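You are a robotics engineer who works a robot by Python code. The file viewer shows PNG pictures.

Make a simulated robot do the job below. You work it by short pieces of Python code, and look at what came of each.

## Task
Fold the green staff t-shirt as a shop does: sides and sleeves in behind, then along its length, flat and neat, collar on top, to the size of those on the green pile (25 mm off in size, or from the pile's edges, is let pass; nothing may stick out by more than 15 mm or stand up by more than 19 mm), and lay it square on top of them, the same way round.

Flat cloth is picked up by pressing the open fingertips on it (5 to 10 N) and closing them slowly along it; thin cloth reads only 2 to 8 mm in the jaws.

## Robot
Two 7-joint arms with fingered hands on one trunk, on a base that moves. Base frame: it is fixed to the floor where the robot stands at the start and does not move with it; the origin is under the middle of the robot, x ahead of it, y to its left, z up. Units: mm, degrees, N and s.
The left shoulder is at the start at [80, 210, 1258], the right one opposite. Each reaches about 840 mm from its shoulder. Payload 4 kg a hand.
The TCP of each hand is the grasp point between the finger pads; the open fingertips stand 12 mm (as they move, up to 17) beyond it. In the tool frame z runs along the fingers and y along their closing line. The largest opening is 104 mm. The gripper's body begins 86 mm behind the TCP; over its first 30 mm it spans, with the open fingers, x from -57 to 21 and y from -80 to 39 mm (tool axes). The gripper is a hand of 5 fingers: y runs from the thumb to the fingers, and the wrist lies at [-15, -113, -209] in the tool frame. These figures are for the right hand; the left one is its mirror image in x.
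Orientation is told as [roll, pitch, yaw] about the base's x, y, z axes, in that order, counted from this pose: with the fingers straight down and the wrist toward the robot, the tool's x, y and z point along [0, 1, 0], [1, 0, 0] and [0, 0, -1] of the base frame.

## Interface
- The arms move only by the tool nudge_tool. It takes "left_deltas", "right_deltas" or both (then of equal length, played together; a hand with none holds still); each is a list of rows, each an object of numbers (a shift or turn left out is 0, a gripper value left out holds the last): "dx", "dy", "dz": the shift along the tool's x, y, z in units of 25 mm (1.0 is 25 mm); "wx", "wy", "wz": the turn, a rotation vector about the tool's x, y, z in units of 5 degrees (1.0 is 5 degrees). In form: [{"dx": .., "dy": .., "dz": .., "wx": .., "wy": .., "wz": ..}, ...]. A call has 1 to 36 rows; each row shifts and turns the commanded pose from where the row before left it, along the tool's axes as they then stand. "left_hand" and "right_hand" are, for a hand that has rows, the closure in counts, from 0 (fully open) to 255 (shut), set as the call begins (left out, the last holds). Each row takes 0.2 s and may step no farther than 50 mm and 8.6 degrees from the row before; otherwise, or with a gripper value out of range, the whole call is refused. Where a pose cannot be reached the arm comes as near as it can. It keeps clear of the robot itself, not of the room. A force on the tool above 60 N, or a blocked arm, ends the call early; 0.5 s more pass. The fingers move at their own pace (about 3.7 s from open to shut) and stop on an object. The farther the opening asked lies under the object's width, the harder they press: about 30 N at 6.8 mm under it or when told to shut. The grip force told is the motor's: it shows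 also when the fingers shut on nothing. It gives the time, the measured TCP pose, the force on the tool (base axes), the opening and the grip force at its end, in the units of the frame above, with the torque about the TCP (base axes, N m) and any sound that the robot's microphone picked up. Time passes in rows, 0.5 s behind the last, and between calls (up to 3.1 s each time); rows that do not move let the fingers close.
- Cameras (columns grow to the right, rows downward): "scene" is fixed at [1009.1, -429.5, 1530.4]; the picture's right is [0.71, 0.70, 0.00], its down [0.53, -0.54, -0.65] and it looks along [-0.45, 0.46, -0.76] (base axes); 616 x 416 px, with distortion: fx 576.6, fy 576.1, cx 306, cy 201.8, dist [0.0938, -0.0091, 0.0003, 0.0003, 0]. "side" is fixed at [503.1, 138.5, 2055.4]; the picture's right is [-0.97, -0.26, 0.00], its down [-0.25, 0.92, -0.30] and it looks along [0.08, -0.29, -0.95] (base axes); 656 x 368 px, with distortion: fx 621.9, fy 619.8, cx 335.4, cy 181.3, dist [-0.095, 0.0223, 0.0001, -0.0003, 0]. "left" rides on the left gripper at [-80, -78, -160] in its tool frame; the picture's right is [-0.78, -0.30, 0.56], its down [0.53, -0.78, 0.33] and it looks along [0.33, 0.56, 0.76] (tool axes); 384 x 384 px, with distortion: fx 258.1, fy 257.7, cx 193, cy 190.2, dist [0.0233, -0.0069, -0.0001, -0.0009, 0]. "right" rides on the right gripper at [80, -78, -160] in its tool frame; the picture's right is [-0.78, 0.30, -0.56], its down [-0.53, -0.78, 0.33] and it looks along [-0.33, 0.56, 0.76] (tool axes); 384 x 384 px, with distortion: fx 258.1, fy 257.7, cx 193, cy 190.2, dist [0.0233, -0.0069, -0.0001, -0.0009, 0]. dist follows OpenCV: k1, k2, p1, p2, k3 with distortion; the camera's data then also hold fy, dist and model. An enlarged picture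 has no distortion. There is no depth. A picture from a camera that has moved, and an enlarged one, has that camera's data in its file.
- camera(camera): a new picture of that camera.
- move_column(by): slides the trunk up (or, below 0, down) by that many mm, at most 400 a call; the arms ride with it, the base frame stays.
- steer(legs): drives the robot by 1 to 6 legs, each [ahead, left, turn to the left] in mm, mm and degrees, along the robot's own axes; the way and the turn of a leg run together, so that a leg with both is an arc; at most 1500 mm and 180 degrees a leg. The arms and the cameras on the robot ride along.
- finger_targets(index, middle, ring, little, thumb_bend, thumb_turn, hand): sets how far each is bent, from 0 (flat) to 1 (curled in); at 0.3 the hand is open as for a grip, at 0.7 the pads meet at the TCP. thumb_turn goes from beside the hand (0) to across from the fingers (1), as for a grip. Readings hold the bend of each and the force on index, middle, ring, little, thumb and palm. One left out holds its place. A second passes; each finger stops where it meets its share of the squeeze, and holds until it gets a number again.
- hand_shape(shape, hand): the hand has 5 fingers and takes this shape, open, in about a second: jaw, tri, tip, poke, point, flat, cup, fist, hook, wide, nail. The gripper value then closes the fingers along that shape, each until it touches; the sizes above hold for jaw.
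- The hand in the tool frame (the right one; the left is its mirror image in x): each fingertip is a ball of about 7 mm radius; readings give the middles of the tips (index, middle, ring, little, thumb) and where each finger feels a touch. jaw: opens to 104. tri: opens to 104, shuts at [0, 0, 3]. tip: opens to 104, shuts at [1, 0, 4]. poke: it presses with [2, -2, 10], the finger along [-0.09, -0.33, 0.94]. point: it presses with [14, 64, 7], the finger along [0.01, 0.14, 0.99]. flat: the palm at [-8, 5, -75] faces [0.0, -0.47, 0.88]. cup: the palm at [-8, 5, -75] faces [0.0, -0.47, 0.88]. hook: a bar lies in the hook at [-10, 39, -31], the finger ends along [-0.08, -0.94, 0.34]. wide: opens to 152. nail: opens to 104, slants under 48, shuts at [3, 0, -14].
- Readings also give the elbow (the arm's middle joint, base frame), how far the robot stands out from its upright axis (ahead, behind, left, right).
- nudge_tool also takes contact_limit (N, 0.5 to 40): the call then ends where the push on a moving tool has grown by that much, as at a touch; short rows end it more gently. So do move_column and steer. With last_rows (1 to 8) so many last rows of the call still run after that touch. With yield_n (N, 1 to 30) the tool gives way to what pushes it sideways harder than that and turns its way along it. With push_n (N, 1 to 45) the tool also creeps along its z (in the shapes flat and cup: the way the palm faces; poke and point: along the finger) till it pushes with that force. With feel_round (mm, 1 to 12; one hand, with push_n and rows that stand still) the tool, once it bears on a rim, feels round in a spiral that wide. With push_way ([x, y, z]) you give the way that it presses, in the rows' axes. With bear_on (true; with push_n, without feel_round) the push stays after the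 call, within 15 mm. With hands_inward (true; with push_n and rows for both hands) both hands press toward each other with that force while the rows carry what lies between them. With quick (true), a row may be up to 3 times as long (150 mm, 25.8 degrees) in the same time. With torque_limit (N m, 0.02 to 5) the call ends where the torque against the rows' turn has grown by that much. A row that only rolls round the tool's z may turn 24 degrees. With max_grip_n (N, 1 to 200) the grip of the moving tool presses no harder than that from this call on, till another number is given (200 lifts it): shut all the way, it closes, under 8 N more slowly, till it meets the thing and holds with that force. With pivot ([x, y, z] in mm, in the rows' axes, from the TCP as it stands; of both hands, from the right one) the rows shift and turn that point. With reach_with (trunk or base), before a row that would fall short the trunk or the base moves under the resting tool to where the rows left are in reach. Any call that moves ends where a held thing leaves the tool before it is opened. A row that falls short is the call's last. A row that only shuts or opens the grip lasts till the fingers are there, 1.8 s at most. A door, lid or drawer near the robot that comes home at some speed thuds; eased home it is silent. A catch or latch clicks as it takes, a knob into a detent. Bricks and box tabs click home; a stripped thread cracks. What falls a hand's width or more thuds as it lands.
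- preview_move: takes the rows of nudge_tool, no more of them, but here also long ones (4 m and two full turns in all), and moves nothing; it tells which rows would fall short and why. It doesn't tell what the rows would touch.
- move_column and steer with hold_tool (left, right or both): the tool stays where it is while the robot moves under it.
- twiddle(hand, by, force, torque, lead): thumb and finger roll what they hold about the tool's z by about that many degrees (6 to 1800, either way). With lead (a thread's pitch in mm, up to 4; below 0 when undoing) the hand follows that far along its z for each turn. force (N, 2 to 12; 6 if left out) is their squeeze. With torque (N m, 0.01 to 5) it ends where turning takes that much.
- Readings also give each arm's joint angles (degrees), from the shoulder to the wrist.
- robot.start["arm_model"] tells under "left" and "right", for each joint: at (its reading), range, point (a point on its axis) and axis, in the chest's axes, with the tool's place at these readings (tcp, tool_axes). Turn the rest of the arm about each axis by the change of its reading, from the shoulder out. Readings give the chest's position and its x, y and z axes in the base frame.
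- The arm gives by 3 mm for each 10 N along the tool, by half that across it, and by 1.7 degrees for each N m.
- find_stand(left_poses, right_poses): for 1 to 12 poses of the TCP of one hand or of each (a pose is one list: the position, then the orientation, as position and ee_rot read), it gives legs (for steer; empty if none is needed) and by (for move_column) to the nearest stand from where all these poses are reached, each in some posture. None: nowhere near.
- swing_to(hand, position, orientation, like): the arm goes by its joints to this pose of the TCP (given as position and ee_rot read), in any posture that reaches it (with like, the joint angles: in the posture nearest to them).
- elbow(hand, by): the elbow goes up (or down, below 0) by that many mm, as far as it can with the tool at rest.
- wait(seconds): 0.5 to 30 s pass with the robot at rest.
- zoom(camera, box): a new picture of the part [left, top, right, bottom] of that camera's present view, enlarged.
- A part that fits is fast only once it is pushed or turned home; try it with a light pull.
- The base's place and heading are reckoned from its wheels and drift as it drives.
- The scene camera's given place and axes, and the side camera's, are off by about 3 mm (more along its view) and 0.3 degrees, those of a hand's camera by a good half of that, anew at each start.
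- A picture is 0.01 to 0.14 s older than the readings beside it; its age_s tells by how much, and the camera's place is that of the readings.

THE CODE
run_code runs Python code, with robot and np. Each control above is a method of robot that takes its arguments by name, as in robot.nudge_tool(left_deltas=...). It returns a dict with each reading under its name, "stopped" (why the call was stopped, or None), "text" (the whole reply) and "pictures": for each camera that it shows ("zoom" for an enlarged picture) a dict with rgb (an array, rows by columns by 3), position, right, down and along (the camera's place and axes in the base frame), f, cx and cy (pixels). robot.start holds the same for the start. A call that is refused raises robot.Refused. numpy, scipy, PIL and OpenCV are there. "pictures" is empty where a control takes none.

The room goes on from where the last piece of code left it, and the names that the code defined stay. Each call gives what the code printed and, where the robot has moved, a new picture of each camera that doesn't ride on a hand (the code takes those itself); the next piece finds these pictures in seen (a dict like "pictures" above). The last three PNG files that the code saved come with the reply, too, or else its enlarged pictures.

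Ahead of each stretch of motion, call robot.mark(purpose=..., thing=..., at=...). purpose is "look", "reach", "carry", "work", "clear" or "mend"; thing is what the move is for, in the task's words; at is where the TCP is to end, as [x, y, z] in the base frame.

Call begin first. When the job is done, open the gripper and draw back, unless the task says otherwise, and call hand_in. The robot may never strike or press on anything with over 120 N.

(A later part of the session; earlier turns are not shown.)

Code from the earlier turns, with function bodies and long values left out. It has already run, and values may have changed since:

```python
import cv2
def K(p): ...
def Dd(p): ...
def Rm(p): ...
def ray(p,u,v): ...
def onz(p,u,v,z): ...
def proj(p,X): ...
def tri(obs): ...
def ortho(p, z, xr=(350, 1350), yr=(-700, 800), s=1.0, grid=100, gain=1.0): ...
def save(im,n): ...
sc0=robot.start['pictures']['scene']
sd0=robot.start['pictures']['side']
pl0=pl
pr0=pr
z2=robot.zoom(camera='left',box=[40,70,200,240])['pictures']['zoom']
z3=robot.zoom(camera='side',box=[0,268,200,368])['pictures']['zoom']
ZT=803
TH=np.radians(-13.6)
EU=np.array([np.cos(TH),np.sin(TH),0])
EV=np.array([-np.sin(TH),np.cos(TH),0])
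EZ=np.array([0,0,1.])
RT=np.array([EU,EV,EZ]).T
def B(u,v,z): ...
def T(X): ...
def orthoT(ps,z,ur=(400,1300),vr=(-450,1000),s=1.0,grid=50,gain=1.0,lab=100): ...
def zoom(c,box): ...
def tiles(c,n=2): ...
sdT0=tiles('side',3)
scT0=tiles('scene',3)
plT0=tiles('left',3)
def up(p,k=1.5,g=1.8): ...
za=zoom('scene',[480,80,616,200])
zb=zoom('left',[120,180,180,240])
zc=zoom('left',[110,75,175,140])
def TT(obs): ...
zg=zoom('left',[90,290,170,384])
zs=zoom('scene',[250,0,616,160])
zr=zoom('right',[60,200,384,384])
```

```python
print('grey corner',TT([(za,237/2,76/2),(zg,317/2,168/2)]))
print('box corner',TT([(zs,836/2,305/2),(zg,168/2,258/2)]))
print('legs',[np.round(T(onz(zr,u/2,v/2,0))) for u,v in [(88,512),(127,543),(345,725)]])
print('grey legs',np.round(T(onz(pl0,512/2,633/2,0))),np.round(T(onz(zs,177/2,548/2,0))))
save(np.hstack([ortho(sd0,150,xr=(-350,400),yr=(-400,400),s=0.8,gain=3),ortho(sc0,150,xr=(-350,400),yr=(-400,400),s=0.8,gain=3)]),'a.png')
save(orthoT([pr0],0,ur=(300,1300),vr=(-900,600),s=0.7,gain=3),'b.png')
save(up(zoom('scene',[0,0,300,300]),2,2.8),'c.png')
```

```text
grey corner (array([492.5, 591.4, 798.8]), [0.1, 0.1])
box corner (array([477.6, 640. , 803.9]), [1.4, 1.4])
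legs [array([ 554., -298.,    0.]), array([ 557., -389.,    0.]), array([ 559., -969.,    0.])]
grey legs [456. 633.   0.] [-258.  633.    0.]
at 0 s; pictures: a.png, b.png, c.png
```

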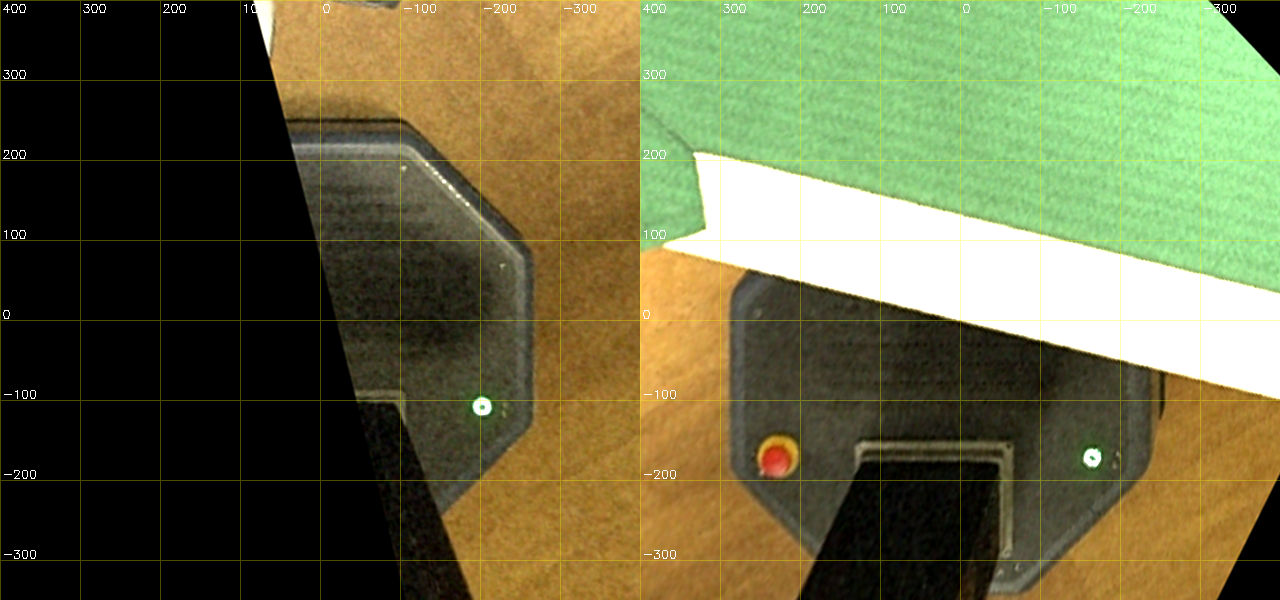

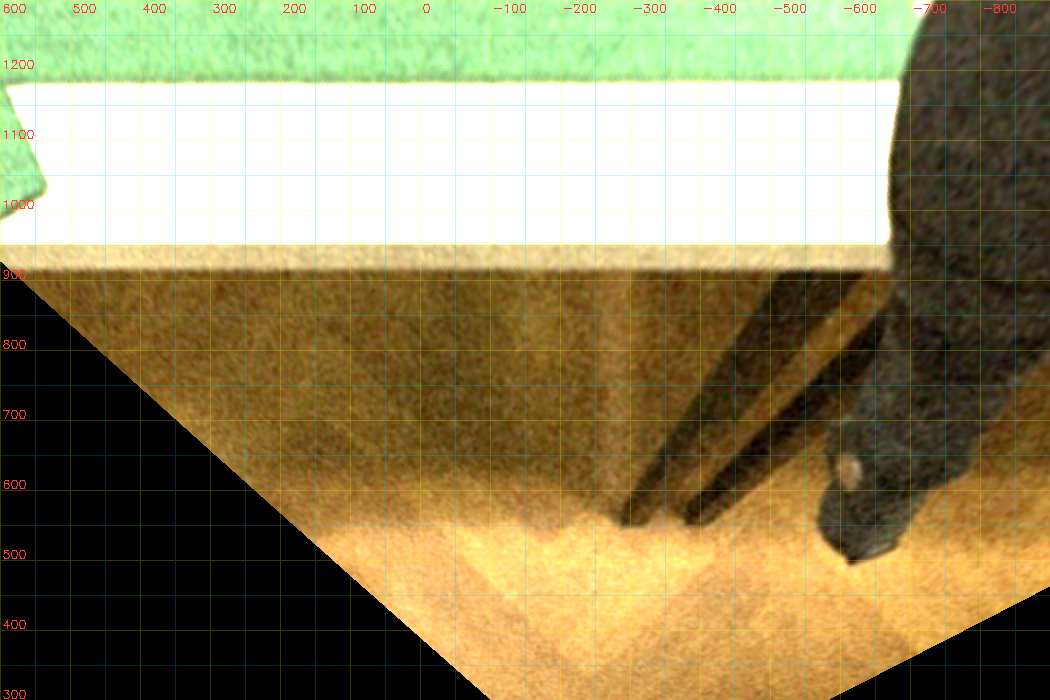

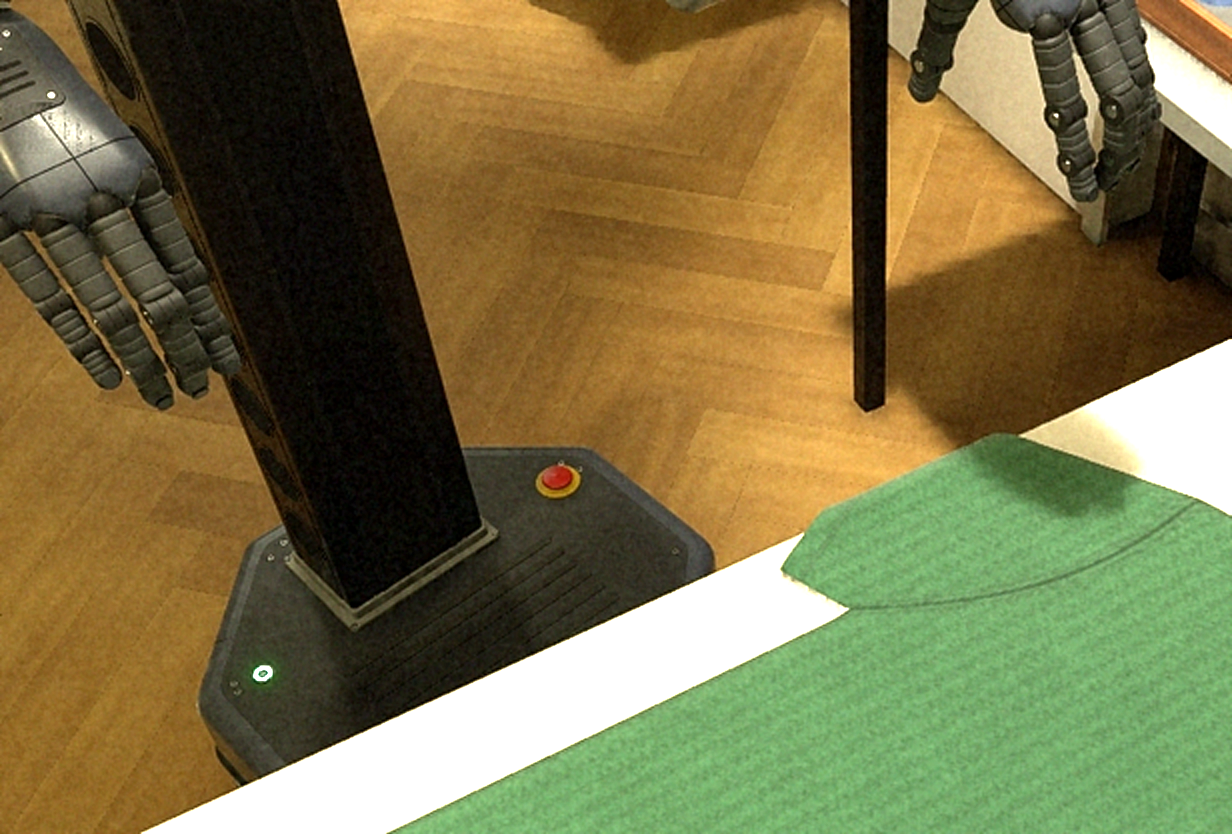

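```python
from scipy.spatial.transform import Rotation as Rot, Slerp
from scipy.optimize import least_squares
AM=robot.start['arm_model']
R0=np.array([[0,1,0],[1,0,0],[0,0,-1.]]).T
def Rrpy(rpy): return Rot.from_euler('xyz',rpy,degrees=True).as_matrix()@R0
def rpyR(R): return Rot.from_matrix(R@R0.T).as_euler('xyz',degrees=True)
def rx(a): return Rot.from_euler('x',a,degrees=True).as_matrix()
def ry(a): return Rot.from_euler('y',a,degrees=True).as_matrix()
def rz(a): return Rot.from_euler('z',a,degrees=True).as_matrix()
def RTab(yaw=0,tilt=0,roll=0):
    # table-frame orientation -> base; tilt>0: fingers point ahead (tool +y side)
    return RT@rz(yaw)@ry(-tilt)@rx(roll)@R0
def rod(a,t):
    Kk=np.array([[0,-a[2],a[1]],[a[2],0,-a[0]],[-a[1],a[0],0]]); return np.eye(3)+np.sin(t)*Kk+(1-np.cos(t))*Kk@Kk
AMn={h:dict(at=np.array(m['at']),rg=np.array(m['range']),pt=np.array(m['point']),ax=np.array(m['axis'])/np.linalg.norm(m['axis'],axis=1)[:,None],tcp=np.array(m['tcp']),Rt=np.array(m['tool_axes']).T) for h,m in AM.items()}
def fk(h,q):
    m=AMn[h]; R=np.eye(3); t=np.zeros(3); P=[];A=[]
    for i in range(7):
        P.append(R@m['pt'][i]+t); A.append(R@m['ax'][i])
        Ri=rod(m['ax'][i],np.radians(q[i]-m['at'][i])); t=t+R@(m['pt'][i]-Ri@m['pt'][i]); R=R@Ri
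    return R@m['tcp']+t,R@m['Rt'],np.array(P),np.array(A)
def ik(h,p,R,q0,it=60,mar=3):
    m=AMn[h]; q=np.array(q0,float); lo=m['rg'][:,0]+mar; hi=m['rg'][:,1]-mar
    mid=(lo+hi)/2; half=(hi-lo)/2
    for k in range(it):
        pp,RR,P,A=fk(h,q); e=np.r_[p-pp,200*Rot.from_matrix(R@RR.T).as_rotvec()]
        J=np.vstack([np.cross(A,pp-P).T,200*A.T]); Ji=J.T@np.linalg.inv(J@J.T+100*np.eye(6))
        g=-((q-mid)/half)**5*0.15*(k<it-12)
        dq=Ji@e+(np.eye(7)-Ji@J)@g; dq*=min(1,0.3/max(1e-9,abs(dq).max()))
        q=np.clip(q+np.degrees(dq),lo,hi)
    pp,RR,P,A=fk(h,q); return q,np.linalg.norm(np.r_[p-pp,200*Rot.from_matrix(R@RR.T).as_rotvec()]),P
ST=dict(robot.start)
def upd(r):
    global ST
    ST={**ST,**r}; return r
def pose(h): return np.array(ST[h+'_position'],float),Rrpy(ST[h+'_ee_rot'])
def rows_from(p0,R0_,poses):
    rows=[];p=p0;R=R0_
    for pn,Rn in poses:
        d=R.T@(pn-p)/25; w=Rot.from_matrix(R.T@Rn).as_rotvec(degrees=True)/5
        rows.append(dict(dx=float(d[0]),dy=float(d[1]),dz=float(d[2]),wx=float(w[0]),wy=float(w[1]),wz=float(w[2]))); p=pn;R=Rn
    return rows
def brief(r):
    print('stopped',r['stopped'],'t',r['clock'],'base',r.get('robot x, y, heading'),'chest',r.get('chest position'))
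    for h in ('left','right'):
        if h+'_position' not in r: continue
        R=Rrpy(r[h+'_ee_rot'])
        print(h,'T',np.round(T(r[h+'_position']),1),'rpyT',np.round(rpyR(RT.T@R),1),'F',np.round(T(r[h+'_wrist_force']),1),'w',r[h+'_width'],'g',r[h+'_grip_force'],'ff',r[h+'_finger forces'],'q',r[h+'_joint angles'],'elb',np.round(T(r[h+'_elbow'])))
zh=zoom('left',[250,200,384,320]); zi=zoom('right',[0,20,90,110]); zj=zoom('side',[240,260,380,368])
save(up(zh,2,1.6),'a.png'); save(up(zi,2,1.6),'b.png'); save(up(zj,1.5,2.5),'c.png')
```

```text
at 0 s; pictures: a.png, b.png, c.png
```

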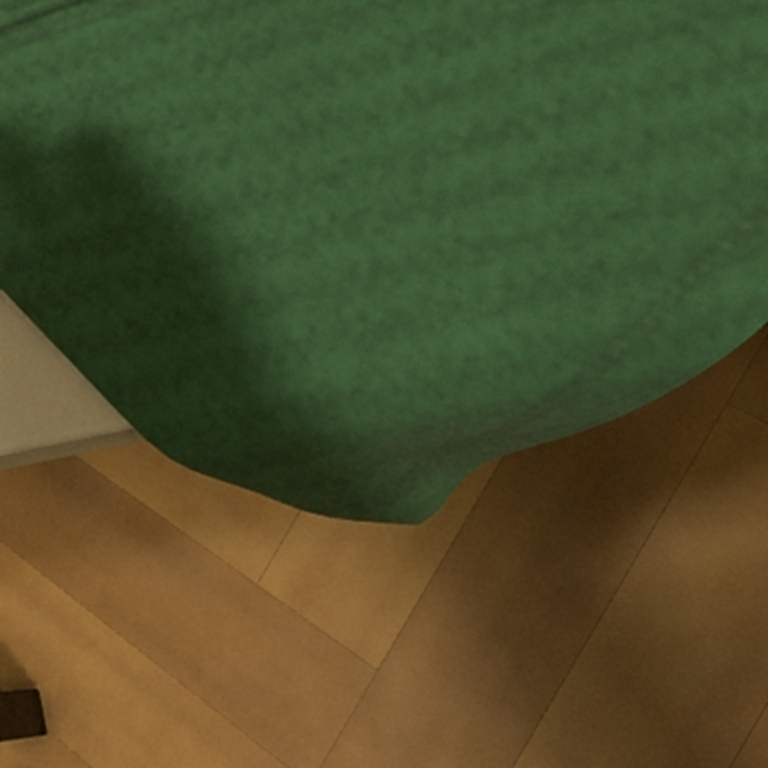

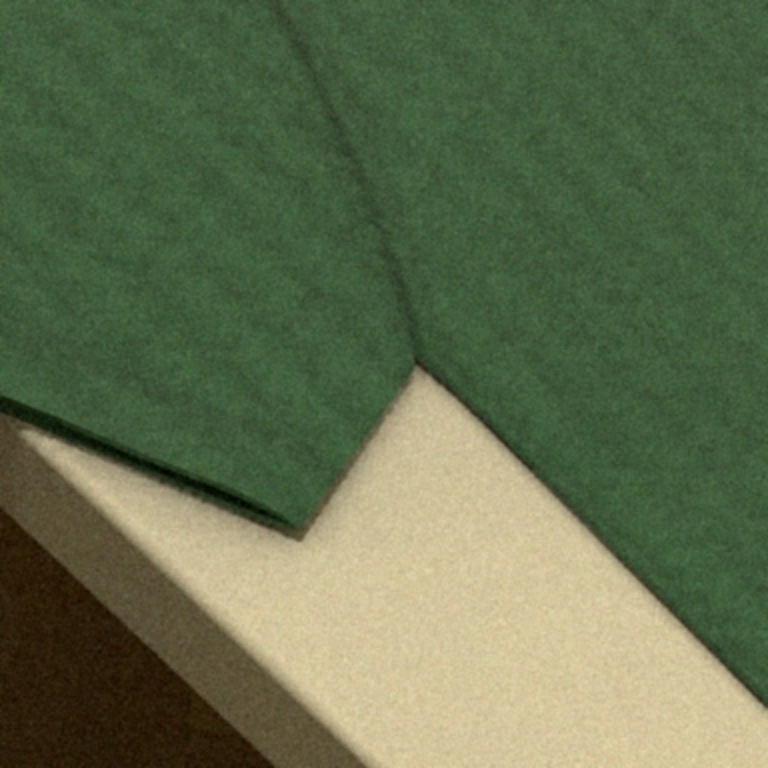

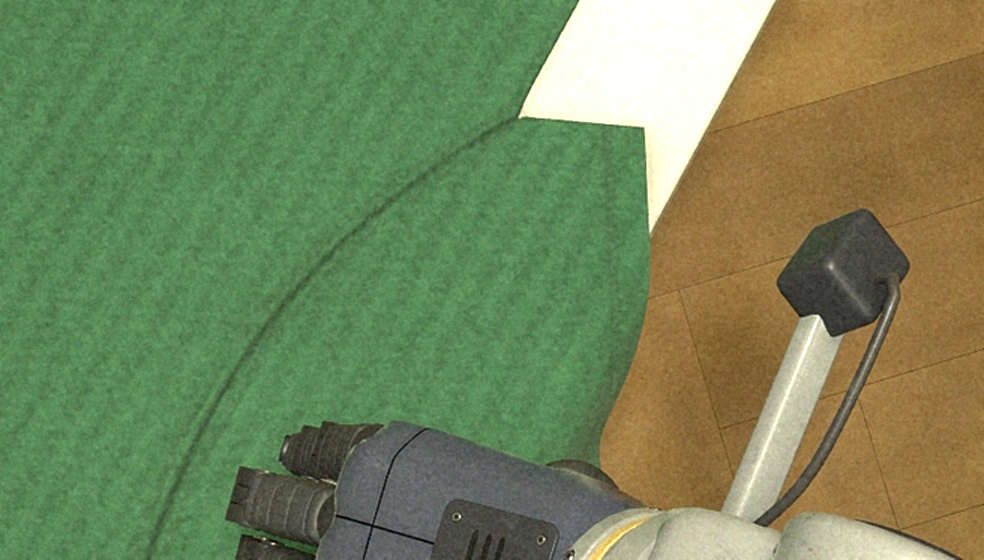

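```python
zi=zoom('right',[0,40,64,104]); zk=zoom('scene',[0,325,100,395]); zl=zoom('left',[160,100,224,170])
save(up(zi,2,1.9),'a.png'); save(up(zk,1.6,2.0),'b.png'); save(up(zl,2,1.9),'c.png')
o,d=ray(zh,425/2,521/2)
for z in (790,780,770,760,750): print(z,np.round(T(o+d*(z-o[2])/d[2])))
```

```text
790 [482. 216. 790.]
780 [483. 218. 780.]
770 [483. 219. 770.]
760 [484. 220. 760.]
750 [485. 222. 750.]
at 0 s; pictures: a.png, b.png, c.png
```

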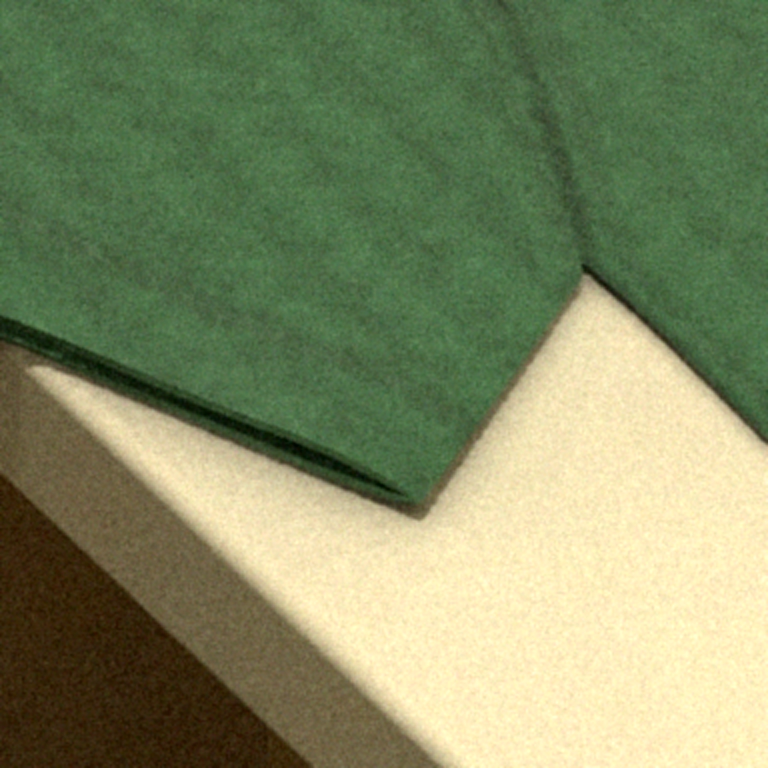

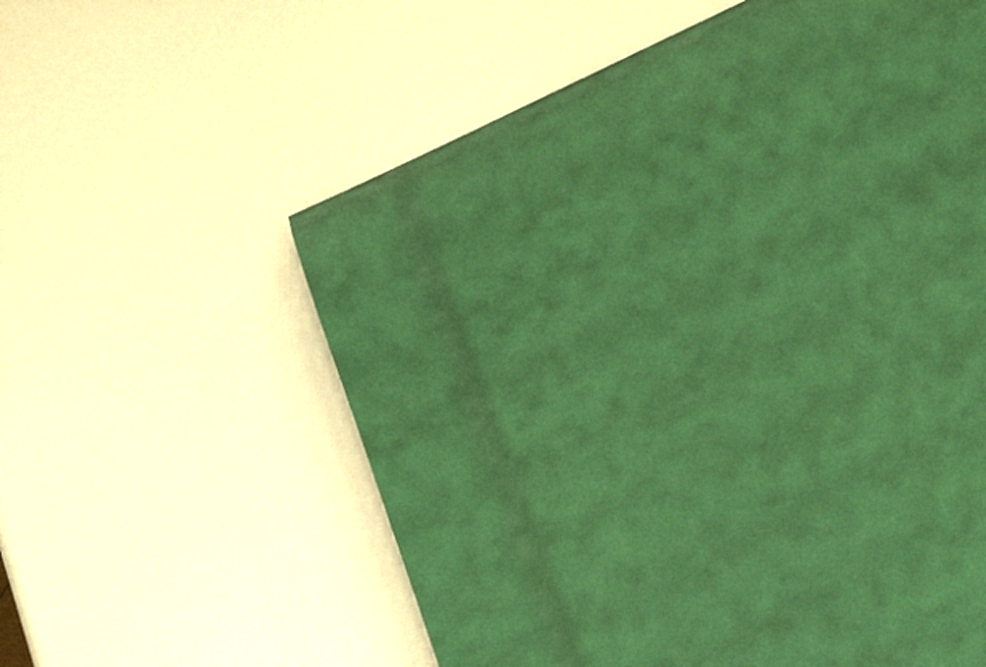

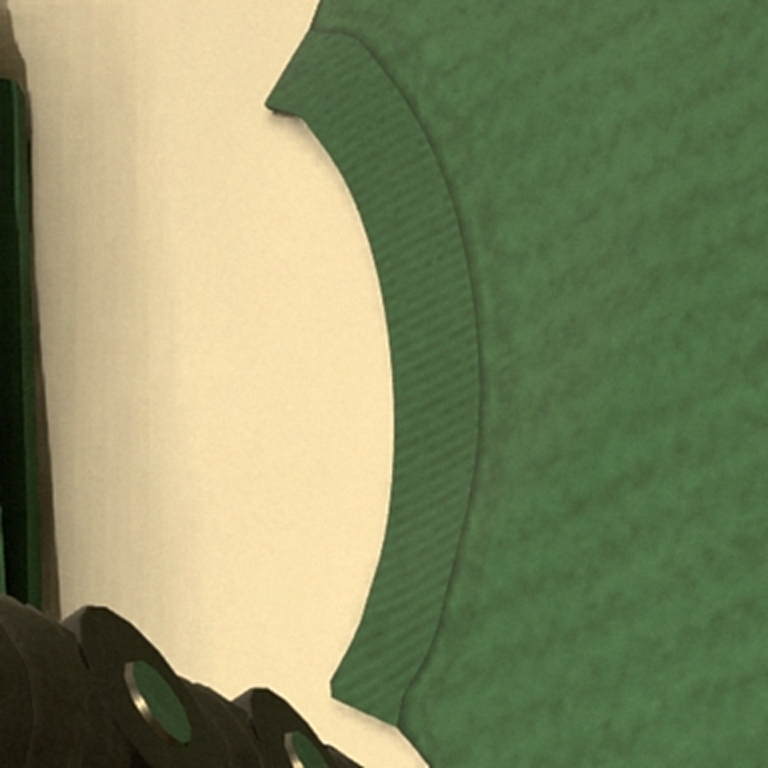

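```python
def rel(stand,pT,RTl):
    # stand=(u,v,heading in table frame,chest z); pT table pos; RTl table-frame rotation -> chest frame
    Rb=rz(stand[2]); c=np.array([stand[0],stand[1],stand[3]])+Rb@np.array([6.8,0,0])
    return Rb.T@(np.array(pT,float)-c),Rb.T@RTl
def Rt(yaw=0,tilt=0,roll=0): return rz(yaw)@ry(-tilt)@rx(roll)@R0
QN={'left':np.array([20,40,-20,90,0,-80,10.]),'right':np.array([20,40,-20,90,0,-80,10.])}
def chk(stand,h,lst,q=None,pr=True):
    q=QN[h] if q is None else q; out=[]
    for pT,R in lst:
        p,Rr=rel(stand,pT,R); q,e,P=ik(h,p,Rr,q)
        el=rz(stand[2])@P[3]+np.array([stand[0],stand[1],stand[3]])
        out.append((e,q.copy(),el))
        if pr: print(h,np.round(pT),'err',round(e,1),'q',np.round(q),'elb',np.round(el))
    return out
for st in [(190,10,0,1258),(190,10,0,1320)]:
    print(st)
    chk(st,'left',[((548,225,817),Rt()),((690,225,940),Rt(0,-10)),((805,225,830),Rt(0,-25)),((860,225,870),Rt(0,-20))])
    chk(st,'right',[((610,-275,817),Rt()),((690,-275,870),Rt(0,-10)),((740,-275,830),Rt(0,-25))])
for st in [(440,10,0,1258),(470,10,0,1258),(440,10,0,1200)]:
    print(st)
    chk(st,'left',[((1165,205,817),Rt()),((970,205,1000),Rt(0,15)),((800,205,835),Rt(0,35))])
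    chk(st,'right',[((1050,-275,817),Rt()),((970,-275,870),Rt(0,15)),((915,-275,830),Rt(0,35))])
```

```text
(190, 10, 0, 1258)
left [548 225 817] err 0.0 q [ 28. -25. -14. 116.   5. -57. -19.] elb [141. 157. 993.]
left [690 225 940] err 0.0 q [ 30.  28. -35. 100.  13. -96.  10.] elb [373. 294. 986.]
left [805 225 830] err 0.0 q [ 14.  53. -36.  40.  26. -75.   8.] elb [ 487.  289. 1065.]
left [860 225 870] err 0.0 q [ 11.  63. -36.  28.  30. -70.   6.] elb [ 520.  280. 1107.]
right [ 610 -275  817] err 0.0 q [ 37.  -7. -14. 105.  14. -65. -26.] elb [ 221. -170.  963.]
right [ 690 -275  870] err 0.0 q [ 33.  20. -23.  92.  12. -84.  -8.] elb [ 337. -254.  971.]
right [ 740 -275  830] err 0.0 q [ 27.  40. -30.  60.  19. -84.  -1.] elb [ 422. -291. 1017.]
(190, 10, 0, 1320)
left [548 225 817] err 0.0 q [ 28. -25. -13. 105.   8. -45. -22.] elb [ 140.  158. 1055.]
left [690 225 940] err 0.0 q [ 28.  20. -32.  95.   9. -86.   5.] elb [ 340.  271. 1033.]
left [805 225 830] err 0.0 q [  9.  52. -30.  26.  23. -64.   4.] elb [ 490.  268. 1123.]
left [860 225 870] err 0.0 q [  5.  63. -28.  13.  26. -58.   1.] elb [ 524.  254. 1168.]
right [ 610 -275  817] err 0.0 q [ 37.  -8. -13.  94.  16. -53. -31.] elb [ 216. -166. 1026.]
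right [ 690 -275  870] err 0.0 q [ 32.  16. -21.  84.  11. -73. -11.] elb [ 319. -240. 1027.]
right [ 740 -275  830] err 0.0 q [ 23.  37. -25.  51.  16. -74.  -4.] elb [ 419. -274. 1071.]
(440, 10, 0, 1258)
left [1165  205  817] err 0.0 q [  5.  54. -21.  26.  14. -42.   6.] elb [ 748.  248. 1067.]
left [ 970  205 1000] err 0.0 q [ 21.  18. -25. 114.   3. -78.   7.] elb [583. 255. 967.]
left [800 205 835] err 0.0 q [ -4. -43.   1. 107.  24.   8. -23.] elb [ 301.  236. 1050.]
right [1050 -275  817] err 0.0 q [ 25.  29. -21.  66.  15. -57.  -7.] elb [ 633. -262.  988.]
right [ 970 -275  870] err 0.0 q [ 35.   5. -19.  97.  18. -53. -20.] elb [ 522. -210.  958.]
right [ 915 -275  830] err 0.0 q [ 31. -15.  -3.  94.  72. -28. -80.] elb [ 432. -149.  974.]
(470, 10, 0, 1258)
left [1165  205  817] err 0.0 q [  8.  46. -23.  41.  11. -48.   8.] elb [ 747.  258. 1036.]
left [ 970  205 1000] err 0.0 q [ 22.  12. -25. 120.   2. -79.   5.] elb [587. 246. 961.]
left [800 205 835] err 0.0 q [ -6. -48.   1. 108.  24.  13. -22.] elb [ 311.  246. 1073.]
right [1050 -275  817] err 0.0 q [ 28.  24. -21.  74.  14. -59.  -9.] elb [ 636. -254.  976.]
right [ 970 -275  870] err 0.0 q [ 37.  -0. -17. 103.  19. -54. -24.] elb [ 528. -192.  958.]
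right [ 915 -275  830] err 0.0 q [ 30. -21.   1.  97.  77. -30. -85.] elb [ 441. -138.  984.]
(440, 10, 0, 1200)
left [1165  205  817] err 0.0 q [  7.  54. -21.  38.  13. -53.   7.] elb [ 747.  256. 1009.]
left [ 970  205 1000] err 0.0 q [ 22.  29. -26. 116.   6. -90.  10.] elb [634. 276. 928.]
left [800 205 835] err 0.0 q [  1. -46.  -0. 120.  26.  -2. -27.] elb [ 287.  216. 1007.]
right [1050 -275  817] err 0.0 q [ 26.  32. -21.  74.  15. -67.  -5.] elb [ 644. -269.  936.]
right [ 970 -275  870] err 0.0 q [ 35.  10. -20. 105.  16. -64. -15.] elb [ 542. -225.  902.]
right [ 915 -275  830] err 0.0 q [ 35. -16.  -6. 106.  55. -34. -61.] elb [ 434. -143.  917.]
at 0 s; pictures: none, as the robot has not moved
```

```python
from scipy.interpolate import PchipInterpolator, CubicSpline
OFF=np.zeros(3)   # reported table pos minus true table pos (odometry drift)
def W(pT,R): return (RT@(np.array(pT,float)+OFF),RT@R)
def ease(n,kind='both'):
    t=np.arange(1,n+1)/n
    if kind=='lin': return t
    if kind=='out': return np.sin(t*np.pi/2)
    return 0.65*(0.5-0.5*np.cos(np.pi*t))+0.35*t
def spline(p0,R0_,wps,ts,knots=None):
    P=np.array([p0]+[w[0] for w in wps]); Rs=Rot.from_matrix(np.array([R0_]+[w[1] for w in wps]))
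    if knots is None:
        seg=np.maximum(np.linalg.norm(np.diff(P,axis=0),axis=1),5*np.degrees((Rs[1:]*Rs[:-1].inv()).magnitude()))+1e-3
        knots=np.r_[0,np.cumsum(seg)]/seg.sum()
    ts=np.clip(ts,0,knots[-1])
    return list(zip(PchipInterpolator(knots,P)(ts),Slerp(knots,Rs)(ts).as_matrix()))
def mk(n,left=None,right=None,kind='both',knots=None,tail=0):
    kw={}
    for h,w in (('left',left),('right',right)):
        if w is None: continue
        p,R=pose(h); rows=rows_from(p,R,spline(p,R,w,ease(n,kind),knots))+[{} for _ in range(tail)]
        kw[h+'_deltas']=rows
    return kw
def mx(kw):
    for k,rows in kw.items():
        if k.endswith('deltas'):
            print(k,len(rows),'max mm',round(max(25*np.linalg.norm([r.get(a,0) for a in('dx','dy','dz')]) for r in rows),1),'max deg',round(max(5*np.linalg.norm([r.get(a,0) for a in('wx','wy','wz')]) for r in rows),1))
def prev(kw):
    mx(kw); r=robot.preview_move(**{k:v for k,v in kw.items() if k.endswith('deltas')}); print(r['text']); return r
def go(kw,**a):
    r=upd(robot.nudge_tool(**kw,**a)); brief(r); return r
def cnt(w): return int(round(255*(1-w/104)))
def leg_to(u,v,hd):
    x,y,h=ST['robot x, y, heading']; tgt=B(u+OFF[0],v+OFF[1],0); dth=(hd-13.6)-h
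    d=rz(-(h+dth/2))@(tgt-np.array([x,y,0])); s=np.sinc(np.radians(dth)/2/np.pi)
    return [float(d[0]/s),float(d[1]/s),float(dth)]
st=(220,10,0,1258)
chk(st,'left',[((430,215,785),Rt(0,70)),((515,215,782),Rt(0,70)),((484,215,793),Rt(0,70)),((560,215,920),Rt(0,45)),((690,215,980),Rt(0,15)),((820,215,930),Rt(0,-5)),((886,215,830),Rt(0,-15)),((930,215,860),Rt(0,-10))],q=np.array([0,-30,0,90,0,30,0.]))
chk(st,'right',[((615,-270,817),Rt(45)),((690,-255,870),Rt(0,-10)),((745,-255,830),Rt(-45,-20))])
x,y,h=ST['robot x, y, heading']
pR=np.array([x,y,0])+rz(h)@np.array([395,-280,900.]); RR=rz(h)@Rt(45)
kw=mk(14,left=[W((430,215,790),Rt(0,70))],right=[(pR,RR)])
prev(kw); print(leg_to(220,10,0))
```

```text
left [430 215 785] err 0.0 q [ -1. -39.   2.  53.  -1.  93.   1.] elb [  95.  222. 1036.]
left [515 215 782] err 0.0 q [ -1. -31.   2.  56.  -1.  82.   2.] elb [ 128.  222. 1010.]
left [484 215 793] err 0.0 q [ -0. -36.   2.  59.  -1.  84.   2.] elb [ 106.  221. 1026.]
left [560 215 920] err 0.0 q [ -1. -54.   2. 119.  -3.  17.   5.] elb [  44.  224. 1096.]
left [690 215 980] err 0.0 q [-11.   3.  14. 124.   2. -75.  -3.] elb [291. 217. 958.]
left [820 215 930] err 0.0 q [ -9.  36.  15.  80.  -6. -83.  -7.] elb [ 457.  191. 1005.]
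left [886 215 830] err 0.0 q [ -4.  53.  15.  34. -10. -64.  -5.] elb [ 525.  201. 1062.]
left [930 215 860] err 0.0 q [ -2.  60.  15.  25. -11. -58.  -5.] elb [ 548.  205. 1093.]
right [ 615 -270  817] err 0.0 q [ 47.   3. -14.  96.  37. -90. -75.] elb [ 293. -201.  958.]
right [ 690 -255  870] err 0.0 q [ 34.  14. -25.  99.  10. -86.  -7.] elb [ 340. -238.  963.]
right [ 745 -255  830] err 0.0 q [ 20.  28. -22.  75.  -2. -90.  45.] elb [ 413. -250.  985.]
left_deltas 14 max mm 25.0 max deg 6.9
right_deltas 14 max mm 12.8 max deg 4.4
every row is in reach
left fingertips at the last pose, as now bent (base frame): [[488.0, 97.0, 844.0], [494.0, 113.0, 845.0], [494.0, 131.0, 847.0], [479.0, 150.0, 851.0], [450.0, 113.0, 734.0]]
right fingertips at the last pose, as now bent (base frame): [[426.0, -236.0, 897.0], [439.0, -247.0, 896.0], [451.0, -259.0, 900.0], [460.0, -271.0, 919.0], [347.0, -323.0, 898.0]]
[224.24339511992446, -14.666219739074606, -13.5]
at 0 s; pictures: scene, side
```

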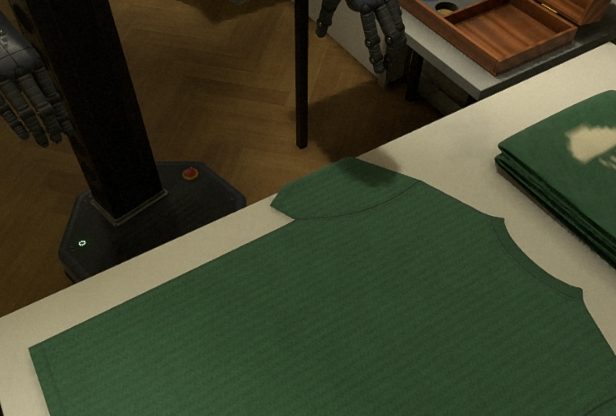

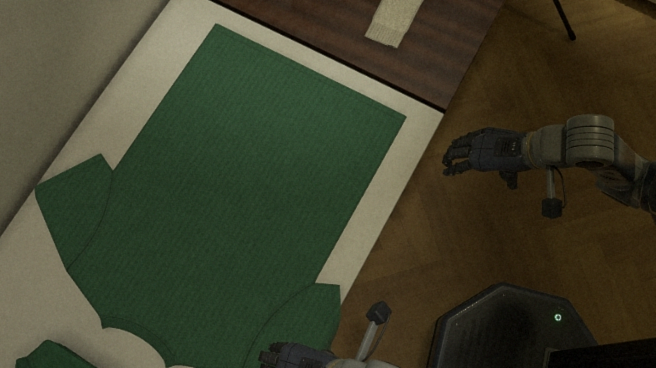

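```python
robot.mark(purpose='reach',thing='green t-shirt, near sleeve and hem corner',at=B(430,215,790).tolist())
r=go(kw,left_hand=cnt(75),right_hand=cnt(55))
print(r['left_fingertips'],r['right_fingertips'],r['stands out'])
def cam(c): return robot.camera(camera=c)['pictures'][c]
pl=cam('left'); pr=cam('right')
save(np.hstack([up(pl,2,1.6),up(pr,2,1.6)]),'a.png')
```

```text
stopped None t 3.9 base [-4.2, -0.8, -0.1] chest [1.7, -0.6, 1257.7]
left T [429.7 215.3 790. ] rpyT [  0.  -69.9  -0. ] F [-1.1  0.   3.1] w 73.9 g 0.0 ff [0.1, 0.0, 0.0, 0.1, 0.1, 0.1] q [6.9, -6.7, -13.3, 49.3, -8.2, 64.4, 4.3] elb [-25. 208. 962.]
right T [ 444.2 -182.1  899.8] rpyT [ 0.   0.  58.3] F [-1.9 -1.1 -0.1] w 54.5 g 0.0 ff [0.1, 0.0, 0.1, 0.1, 0.0, 0.1] q [90.1, 18.3, -65.9, 107.4, 50.6, -93.9, -54.3] elb [ 130. -274.  970.]
[[-6.3, 44.7, 3.5], [11.7, 43.5, 3.9], [27.0, 44.8, -0.4], [43.0, 46.8, -14.8], [-0.4, -45.2, 3.5]] [[4.9, 35.1, 3.4], [-10.3, 34.2, 3.5], [-27.0, 35.2, 0.3], [-43.6, 36.4, -11.8], [0.5, -36.0, 2.9]] [500.0, 270.0, 280.0, 430.0]
at 4 s; pictures: scene, side, a.png
```

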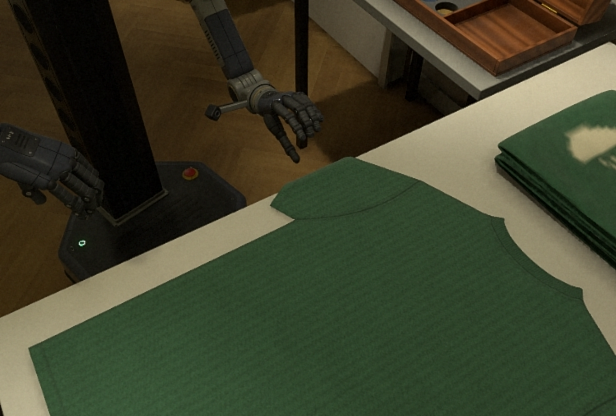

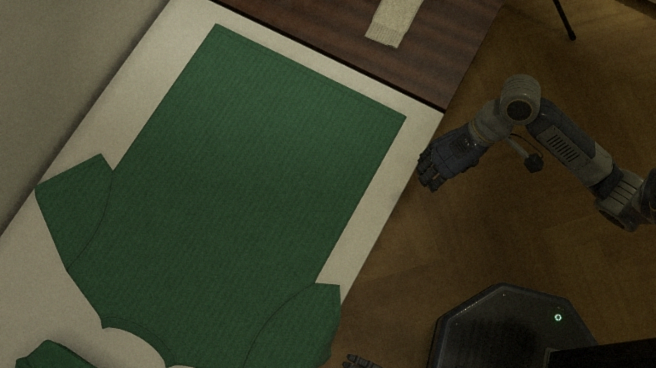

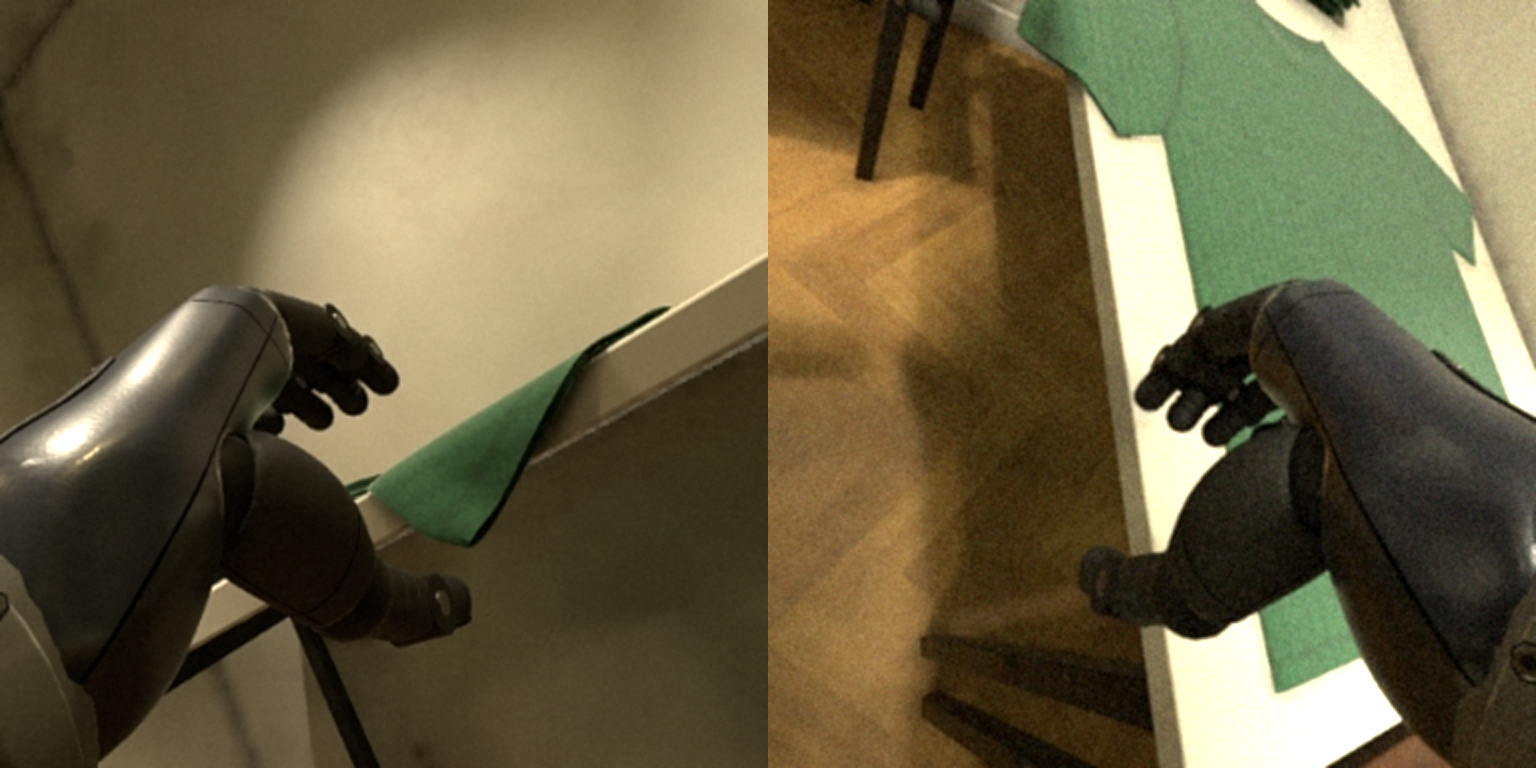

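```python
zt=zoom('left',[160,150,340,330]); save(up(zt,2,2),'a.png')
print('tip',TT([(zh,425/2,521/2),(pl,472/2,546/2)]))
robot.mark(purpose='reach',thing='green t-shirt, near sleeve and hem corner',at=B(615,-270,900).tolist())
r=upd(robot.steer(legs=[leg_to(220,10,0)],hold_tool='left')); brief(r)
pl=cam('left'); pr=cam('right')
save(np.hstack([up(pl,2,1.6),up(pr,2,1.6)]),'b.png')
```

```text
tip (array([484.4, 222.6, 751.5]), [1.0, 1.0])
stopped None t 9.0 base [226.0, -39.6, -13.7] chest [227.5, -41.5, 1257.7]
left T [436.  216.1 790.7] rpyT [ -0.8 -70.1   0.6] F [ 0.3 -0.1  2.1] w 73.9 g 0.2 ff [0.0, 0.0, 0.1, 0.0, 0.0, 0.1] q [6.9, -39.4, 5.2, 54.6, -9.4, 92.6, 6.3] elb [ 107.  197. 1039.]
right T [ 618.7 -267.7  900.5] rpyT [ 0.   0.  44.7] F [-0.9 -0.6  1.3] w 54.5 g 0.1 ff [0.0, 0.0, 0.0, 0.1, 0.1, 0.0] q [89.9, 18.5, -65.9, 107.3, 50.7, -93.8, -54.1] elb [ 292. -284.  971.]
at 9 s; pictures: scene, side, a.png, b.png
```

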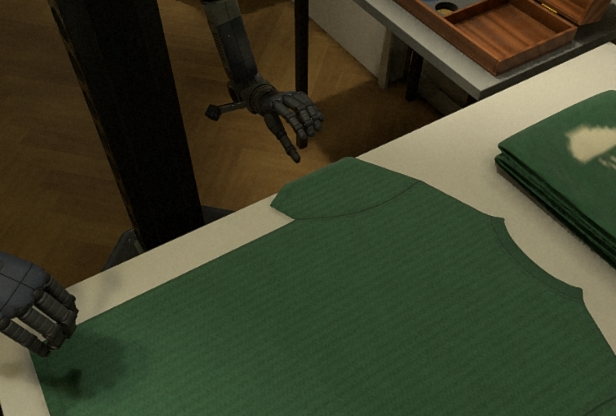

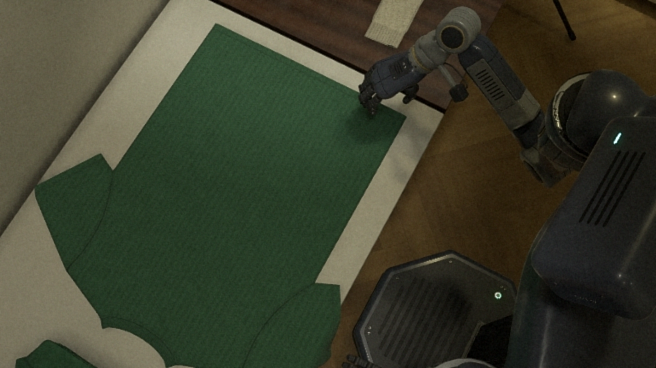

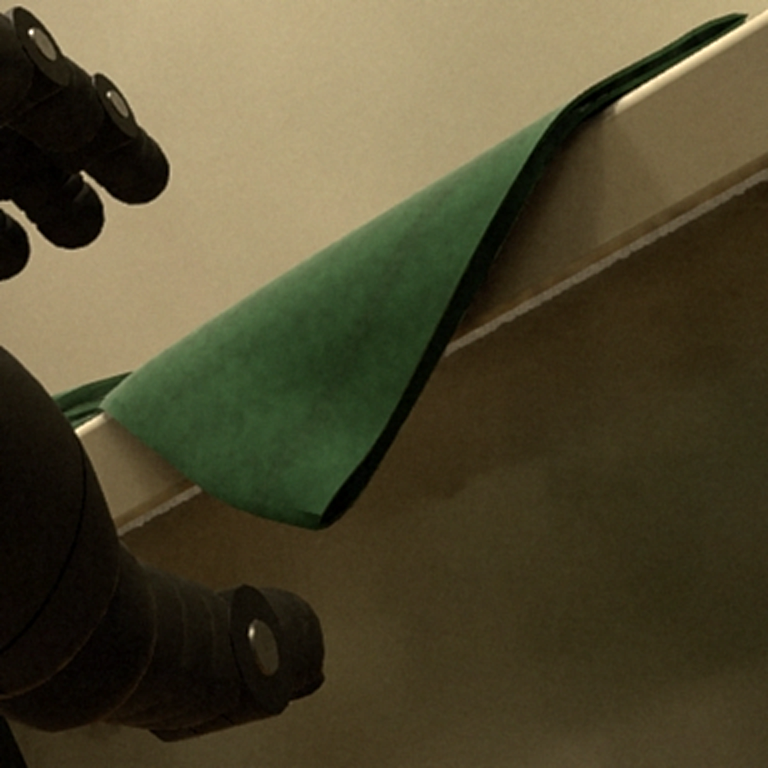

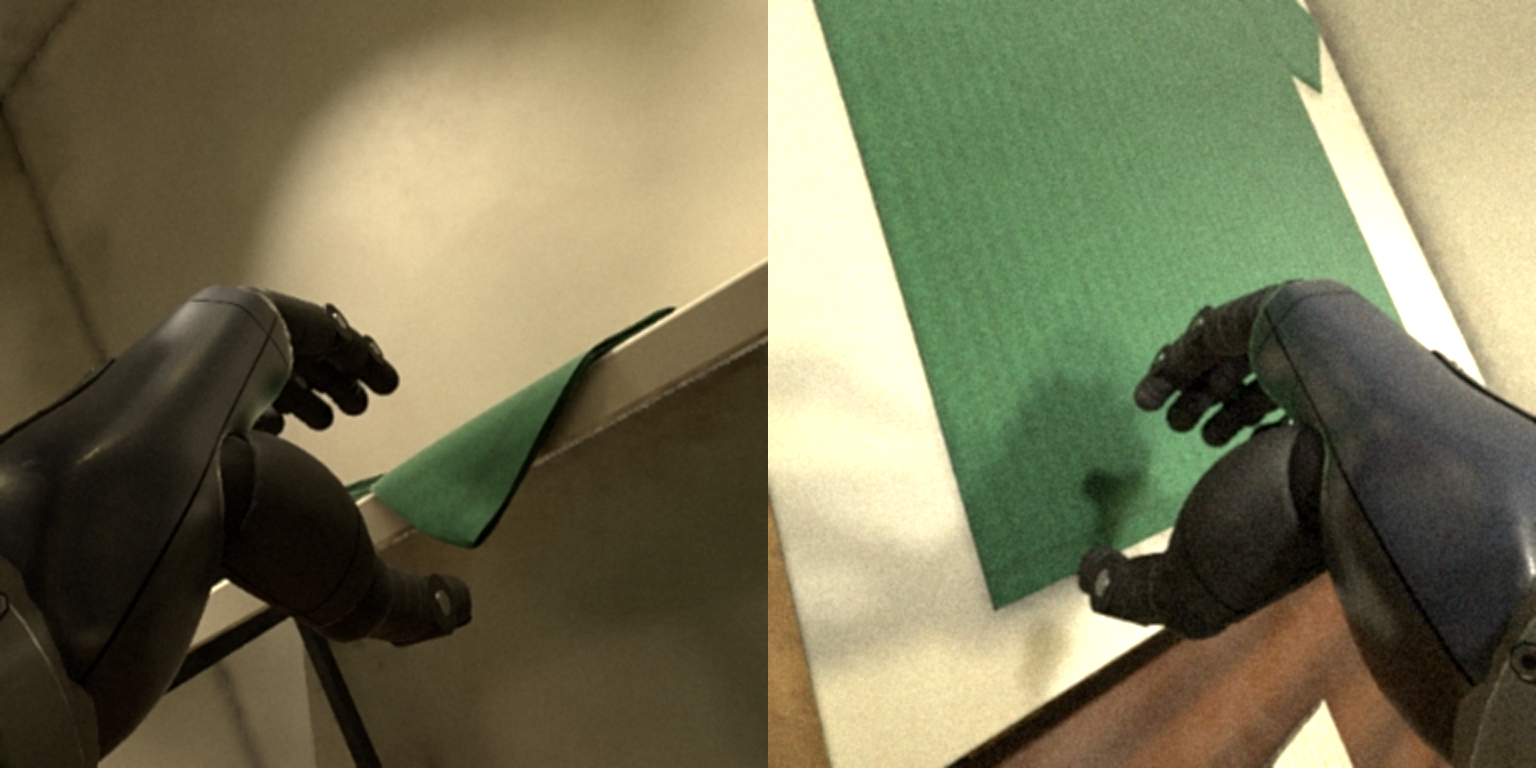

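```python
zq=zoom('right',[70,260,160,350]); save(up(zq,2,1.2),'a.png')
print('hem corner',np.round(T(onz(pr,(995-768)/2,609/2,802.5)),1),' far armpit',np.round(T(onz(pr,(1293-768)/2,75/2,802.5))),'far underarm',np.round(T(onz(pr,(1321-768)/2,92/2,802.5))))
print('before drive: hem corner',np.round(T(onz(sd0,406,117,802.5)),1),np.round(T(onz(sc0,29,348,802.5)),1))
o,d=ray(pl,475/2,548/2); o=T(o); d=T(d)
for u in (484,488,492): print(np.round(o+d*(u-o[0])/d[0],1))
save(orthoT([pr],801,ur=(480,800),vr=(-400,-80),s=3,gain=1.2),'b.png')
```

```text
hem corner [ 583.8 -300.4  802.5]  far armpit [1087.  111.  802.] far underarm [1137.   98.  802.]
before drive: hem corner [ 583.1 -301.2  802.5] [ 578.7 -302.9  802.5]
[484.  220.8 751.5]
[488.  222.3 751.2]
[492.  223.8 750.8]
at 9 s; pictures: a.png, b.png
```

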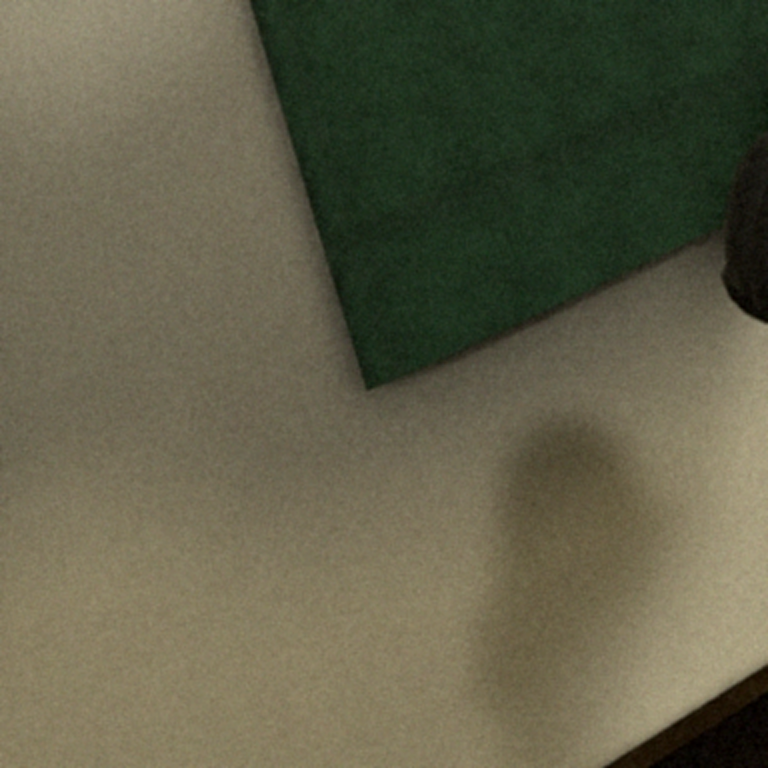

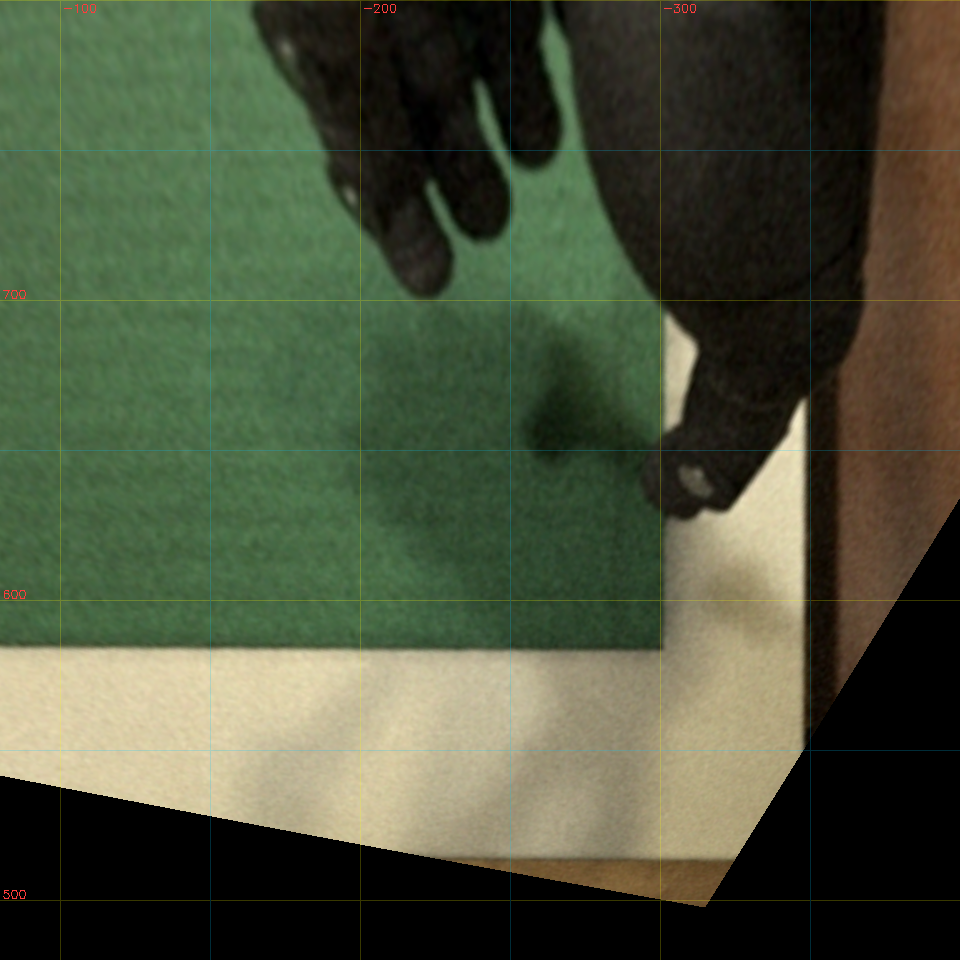

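```python
OFF=np.array([2.,1,0])
robot.mark(purpose='reach',thing='green t-shirt, near sleeve tip and hem corner',at=W((514,218,781.5),Rt())[0].tolist())
kw=mk(8,left=[W((465,218,781),Rt(0,70)),W((514,218,781.5),Rt(0,70))],right=[W((615,-269.5,821),Rt(45))])
mx(kw); r=go(kw)
pl=cam('left'); pr=cam('right')
save(np.hstack([up(zoom('left',[120,120,330,330]),2,2),up(zoom('right',[100,130,300,330]),2,1.6)]),'b.png')
```

```text
left_deltas 8 max mm 13.6 max deg 0.1
right_deltas 8 max mm 13.4 max deg 0.1
stopped None t 11.1 base [225.9, -39.5, -13.7] chest [227.9, -41.8, 1257.5]
left T [516.  219.1 781.9] rpyT [ -0.8 -70.1   0.6] F [-0.9  0.6  0.7] w 73.9 g 0.0 ff [0.0, 0.0, 0.0, 0.0, 0.0, 0.1] q [7.4, -31.0, 3.6, 55.5, -9.4, 83.2, 6.3] elb [ 141.  201. 1011.]
right T [ 617.1 -268.7  820.7] rpyT [ 0.   0.  44.7] F [-2.2 -0.8  1. ] w 54.5 g 0.0 ff [0.0, 0.0, 0.1, 0.0, 0.1, 0.1] q [90.5, 5.3, -59.8, 97.5, 40.2, -89.1, -71.7] elb [ 293. -214.  958.]
at 11 s; pictures: scene, side, b.png
```

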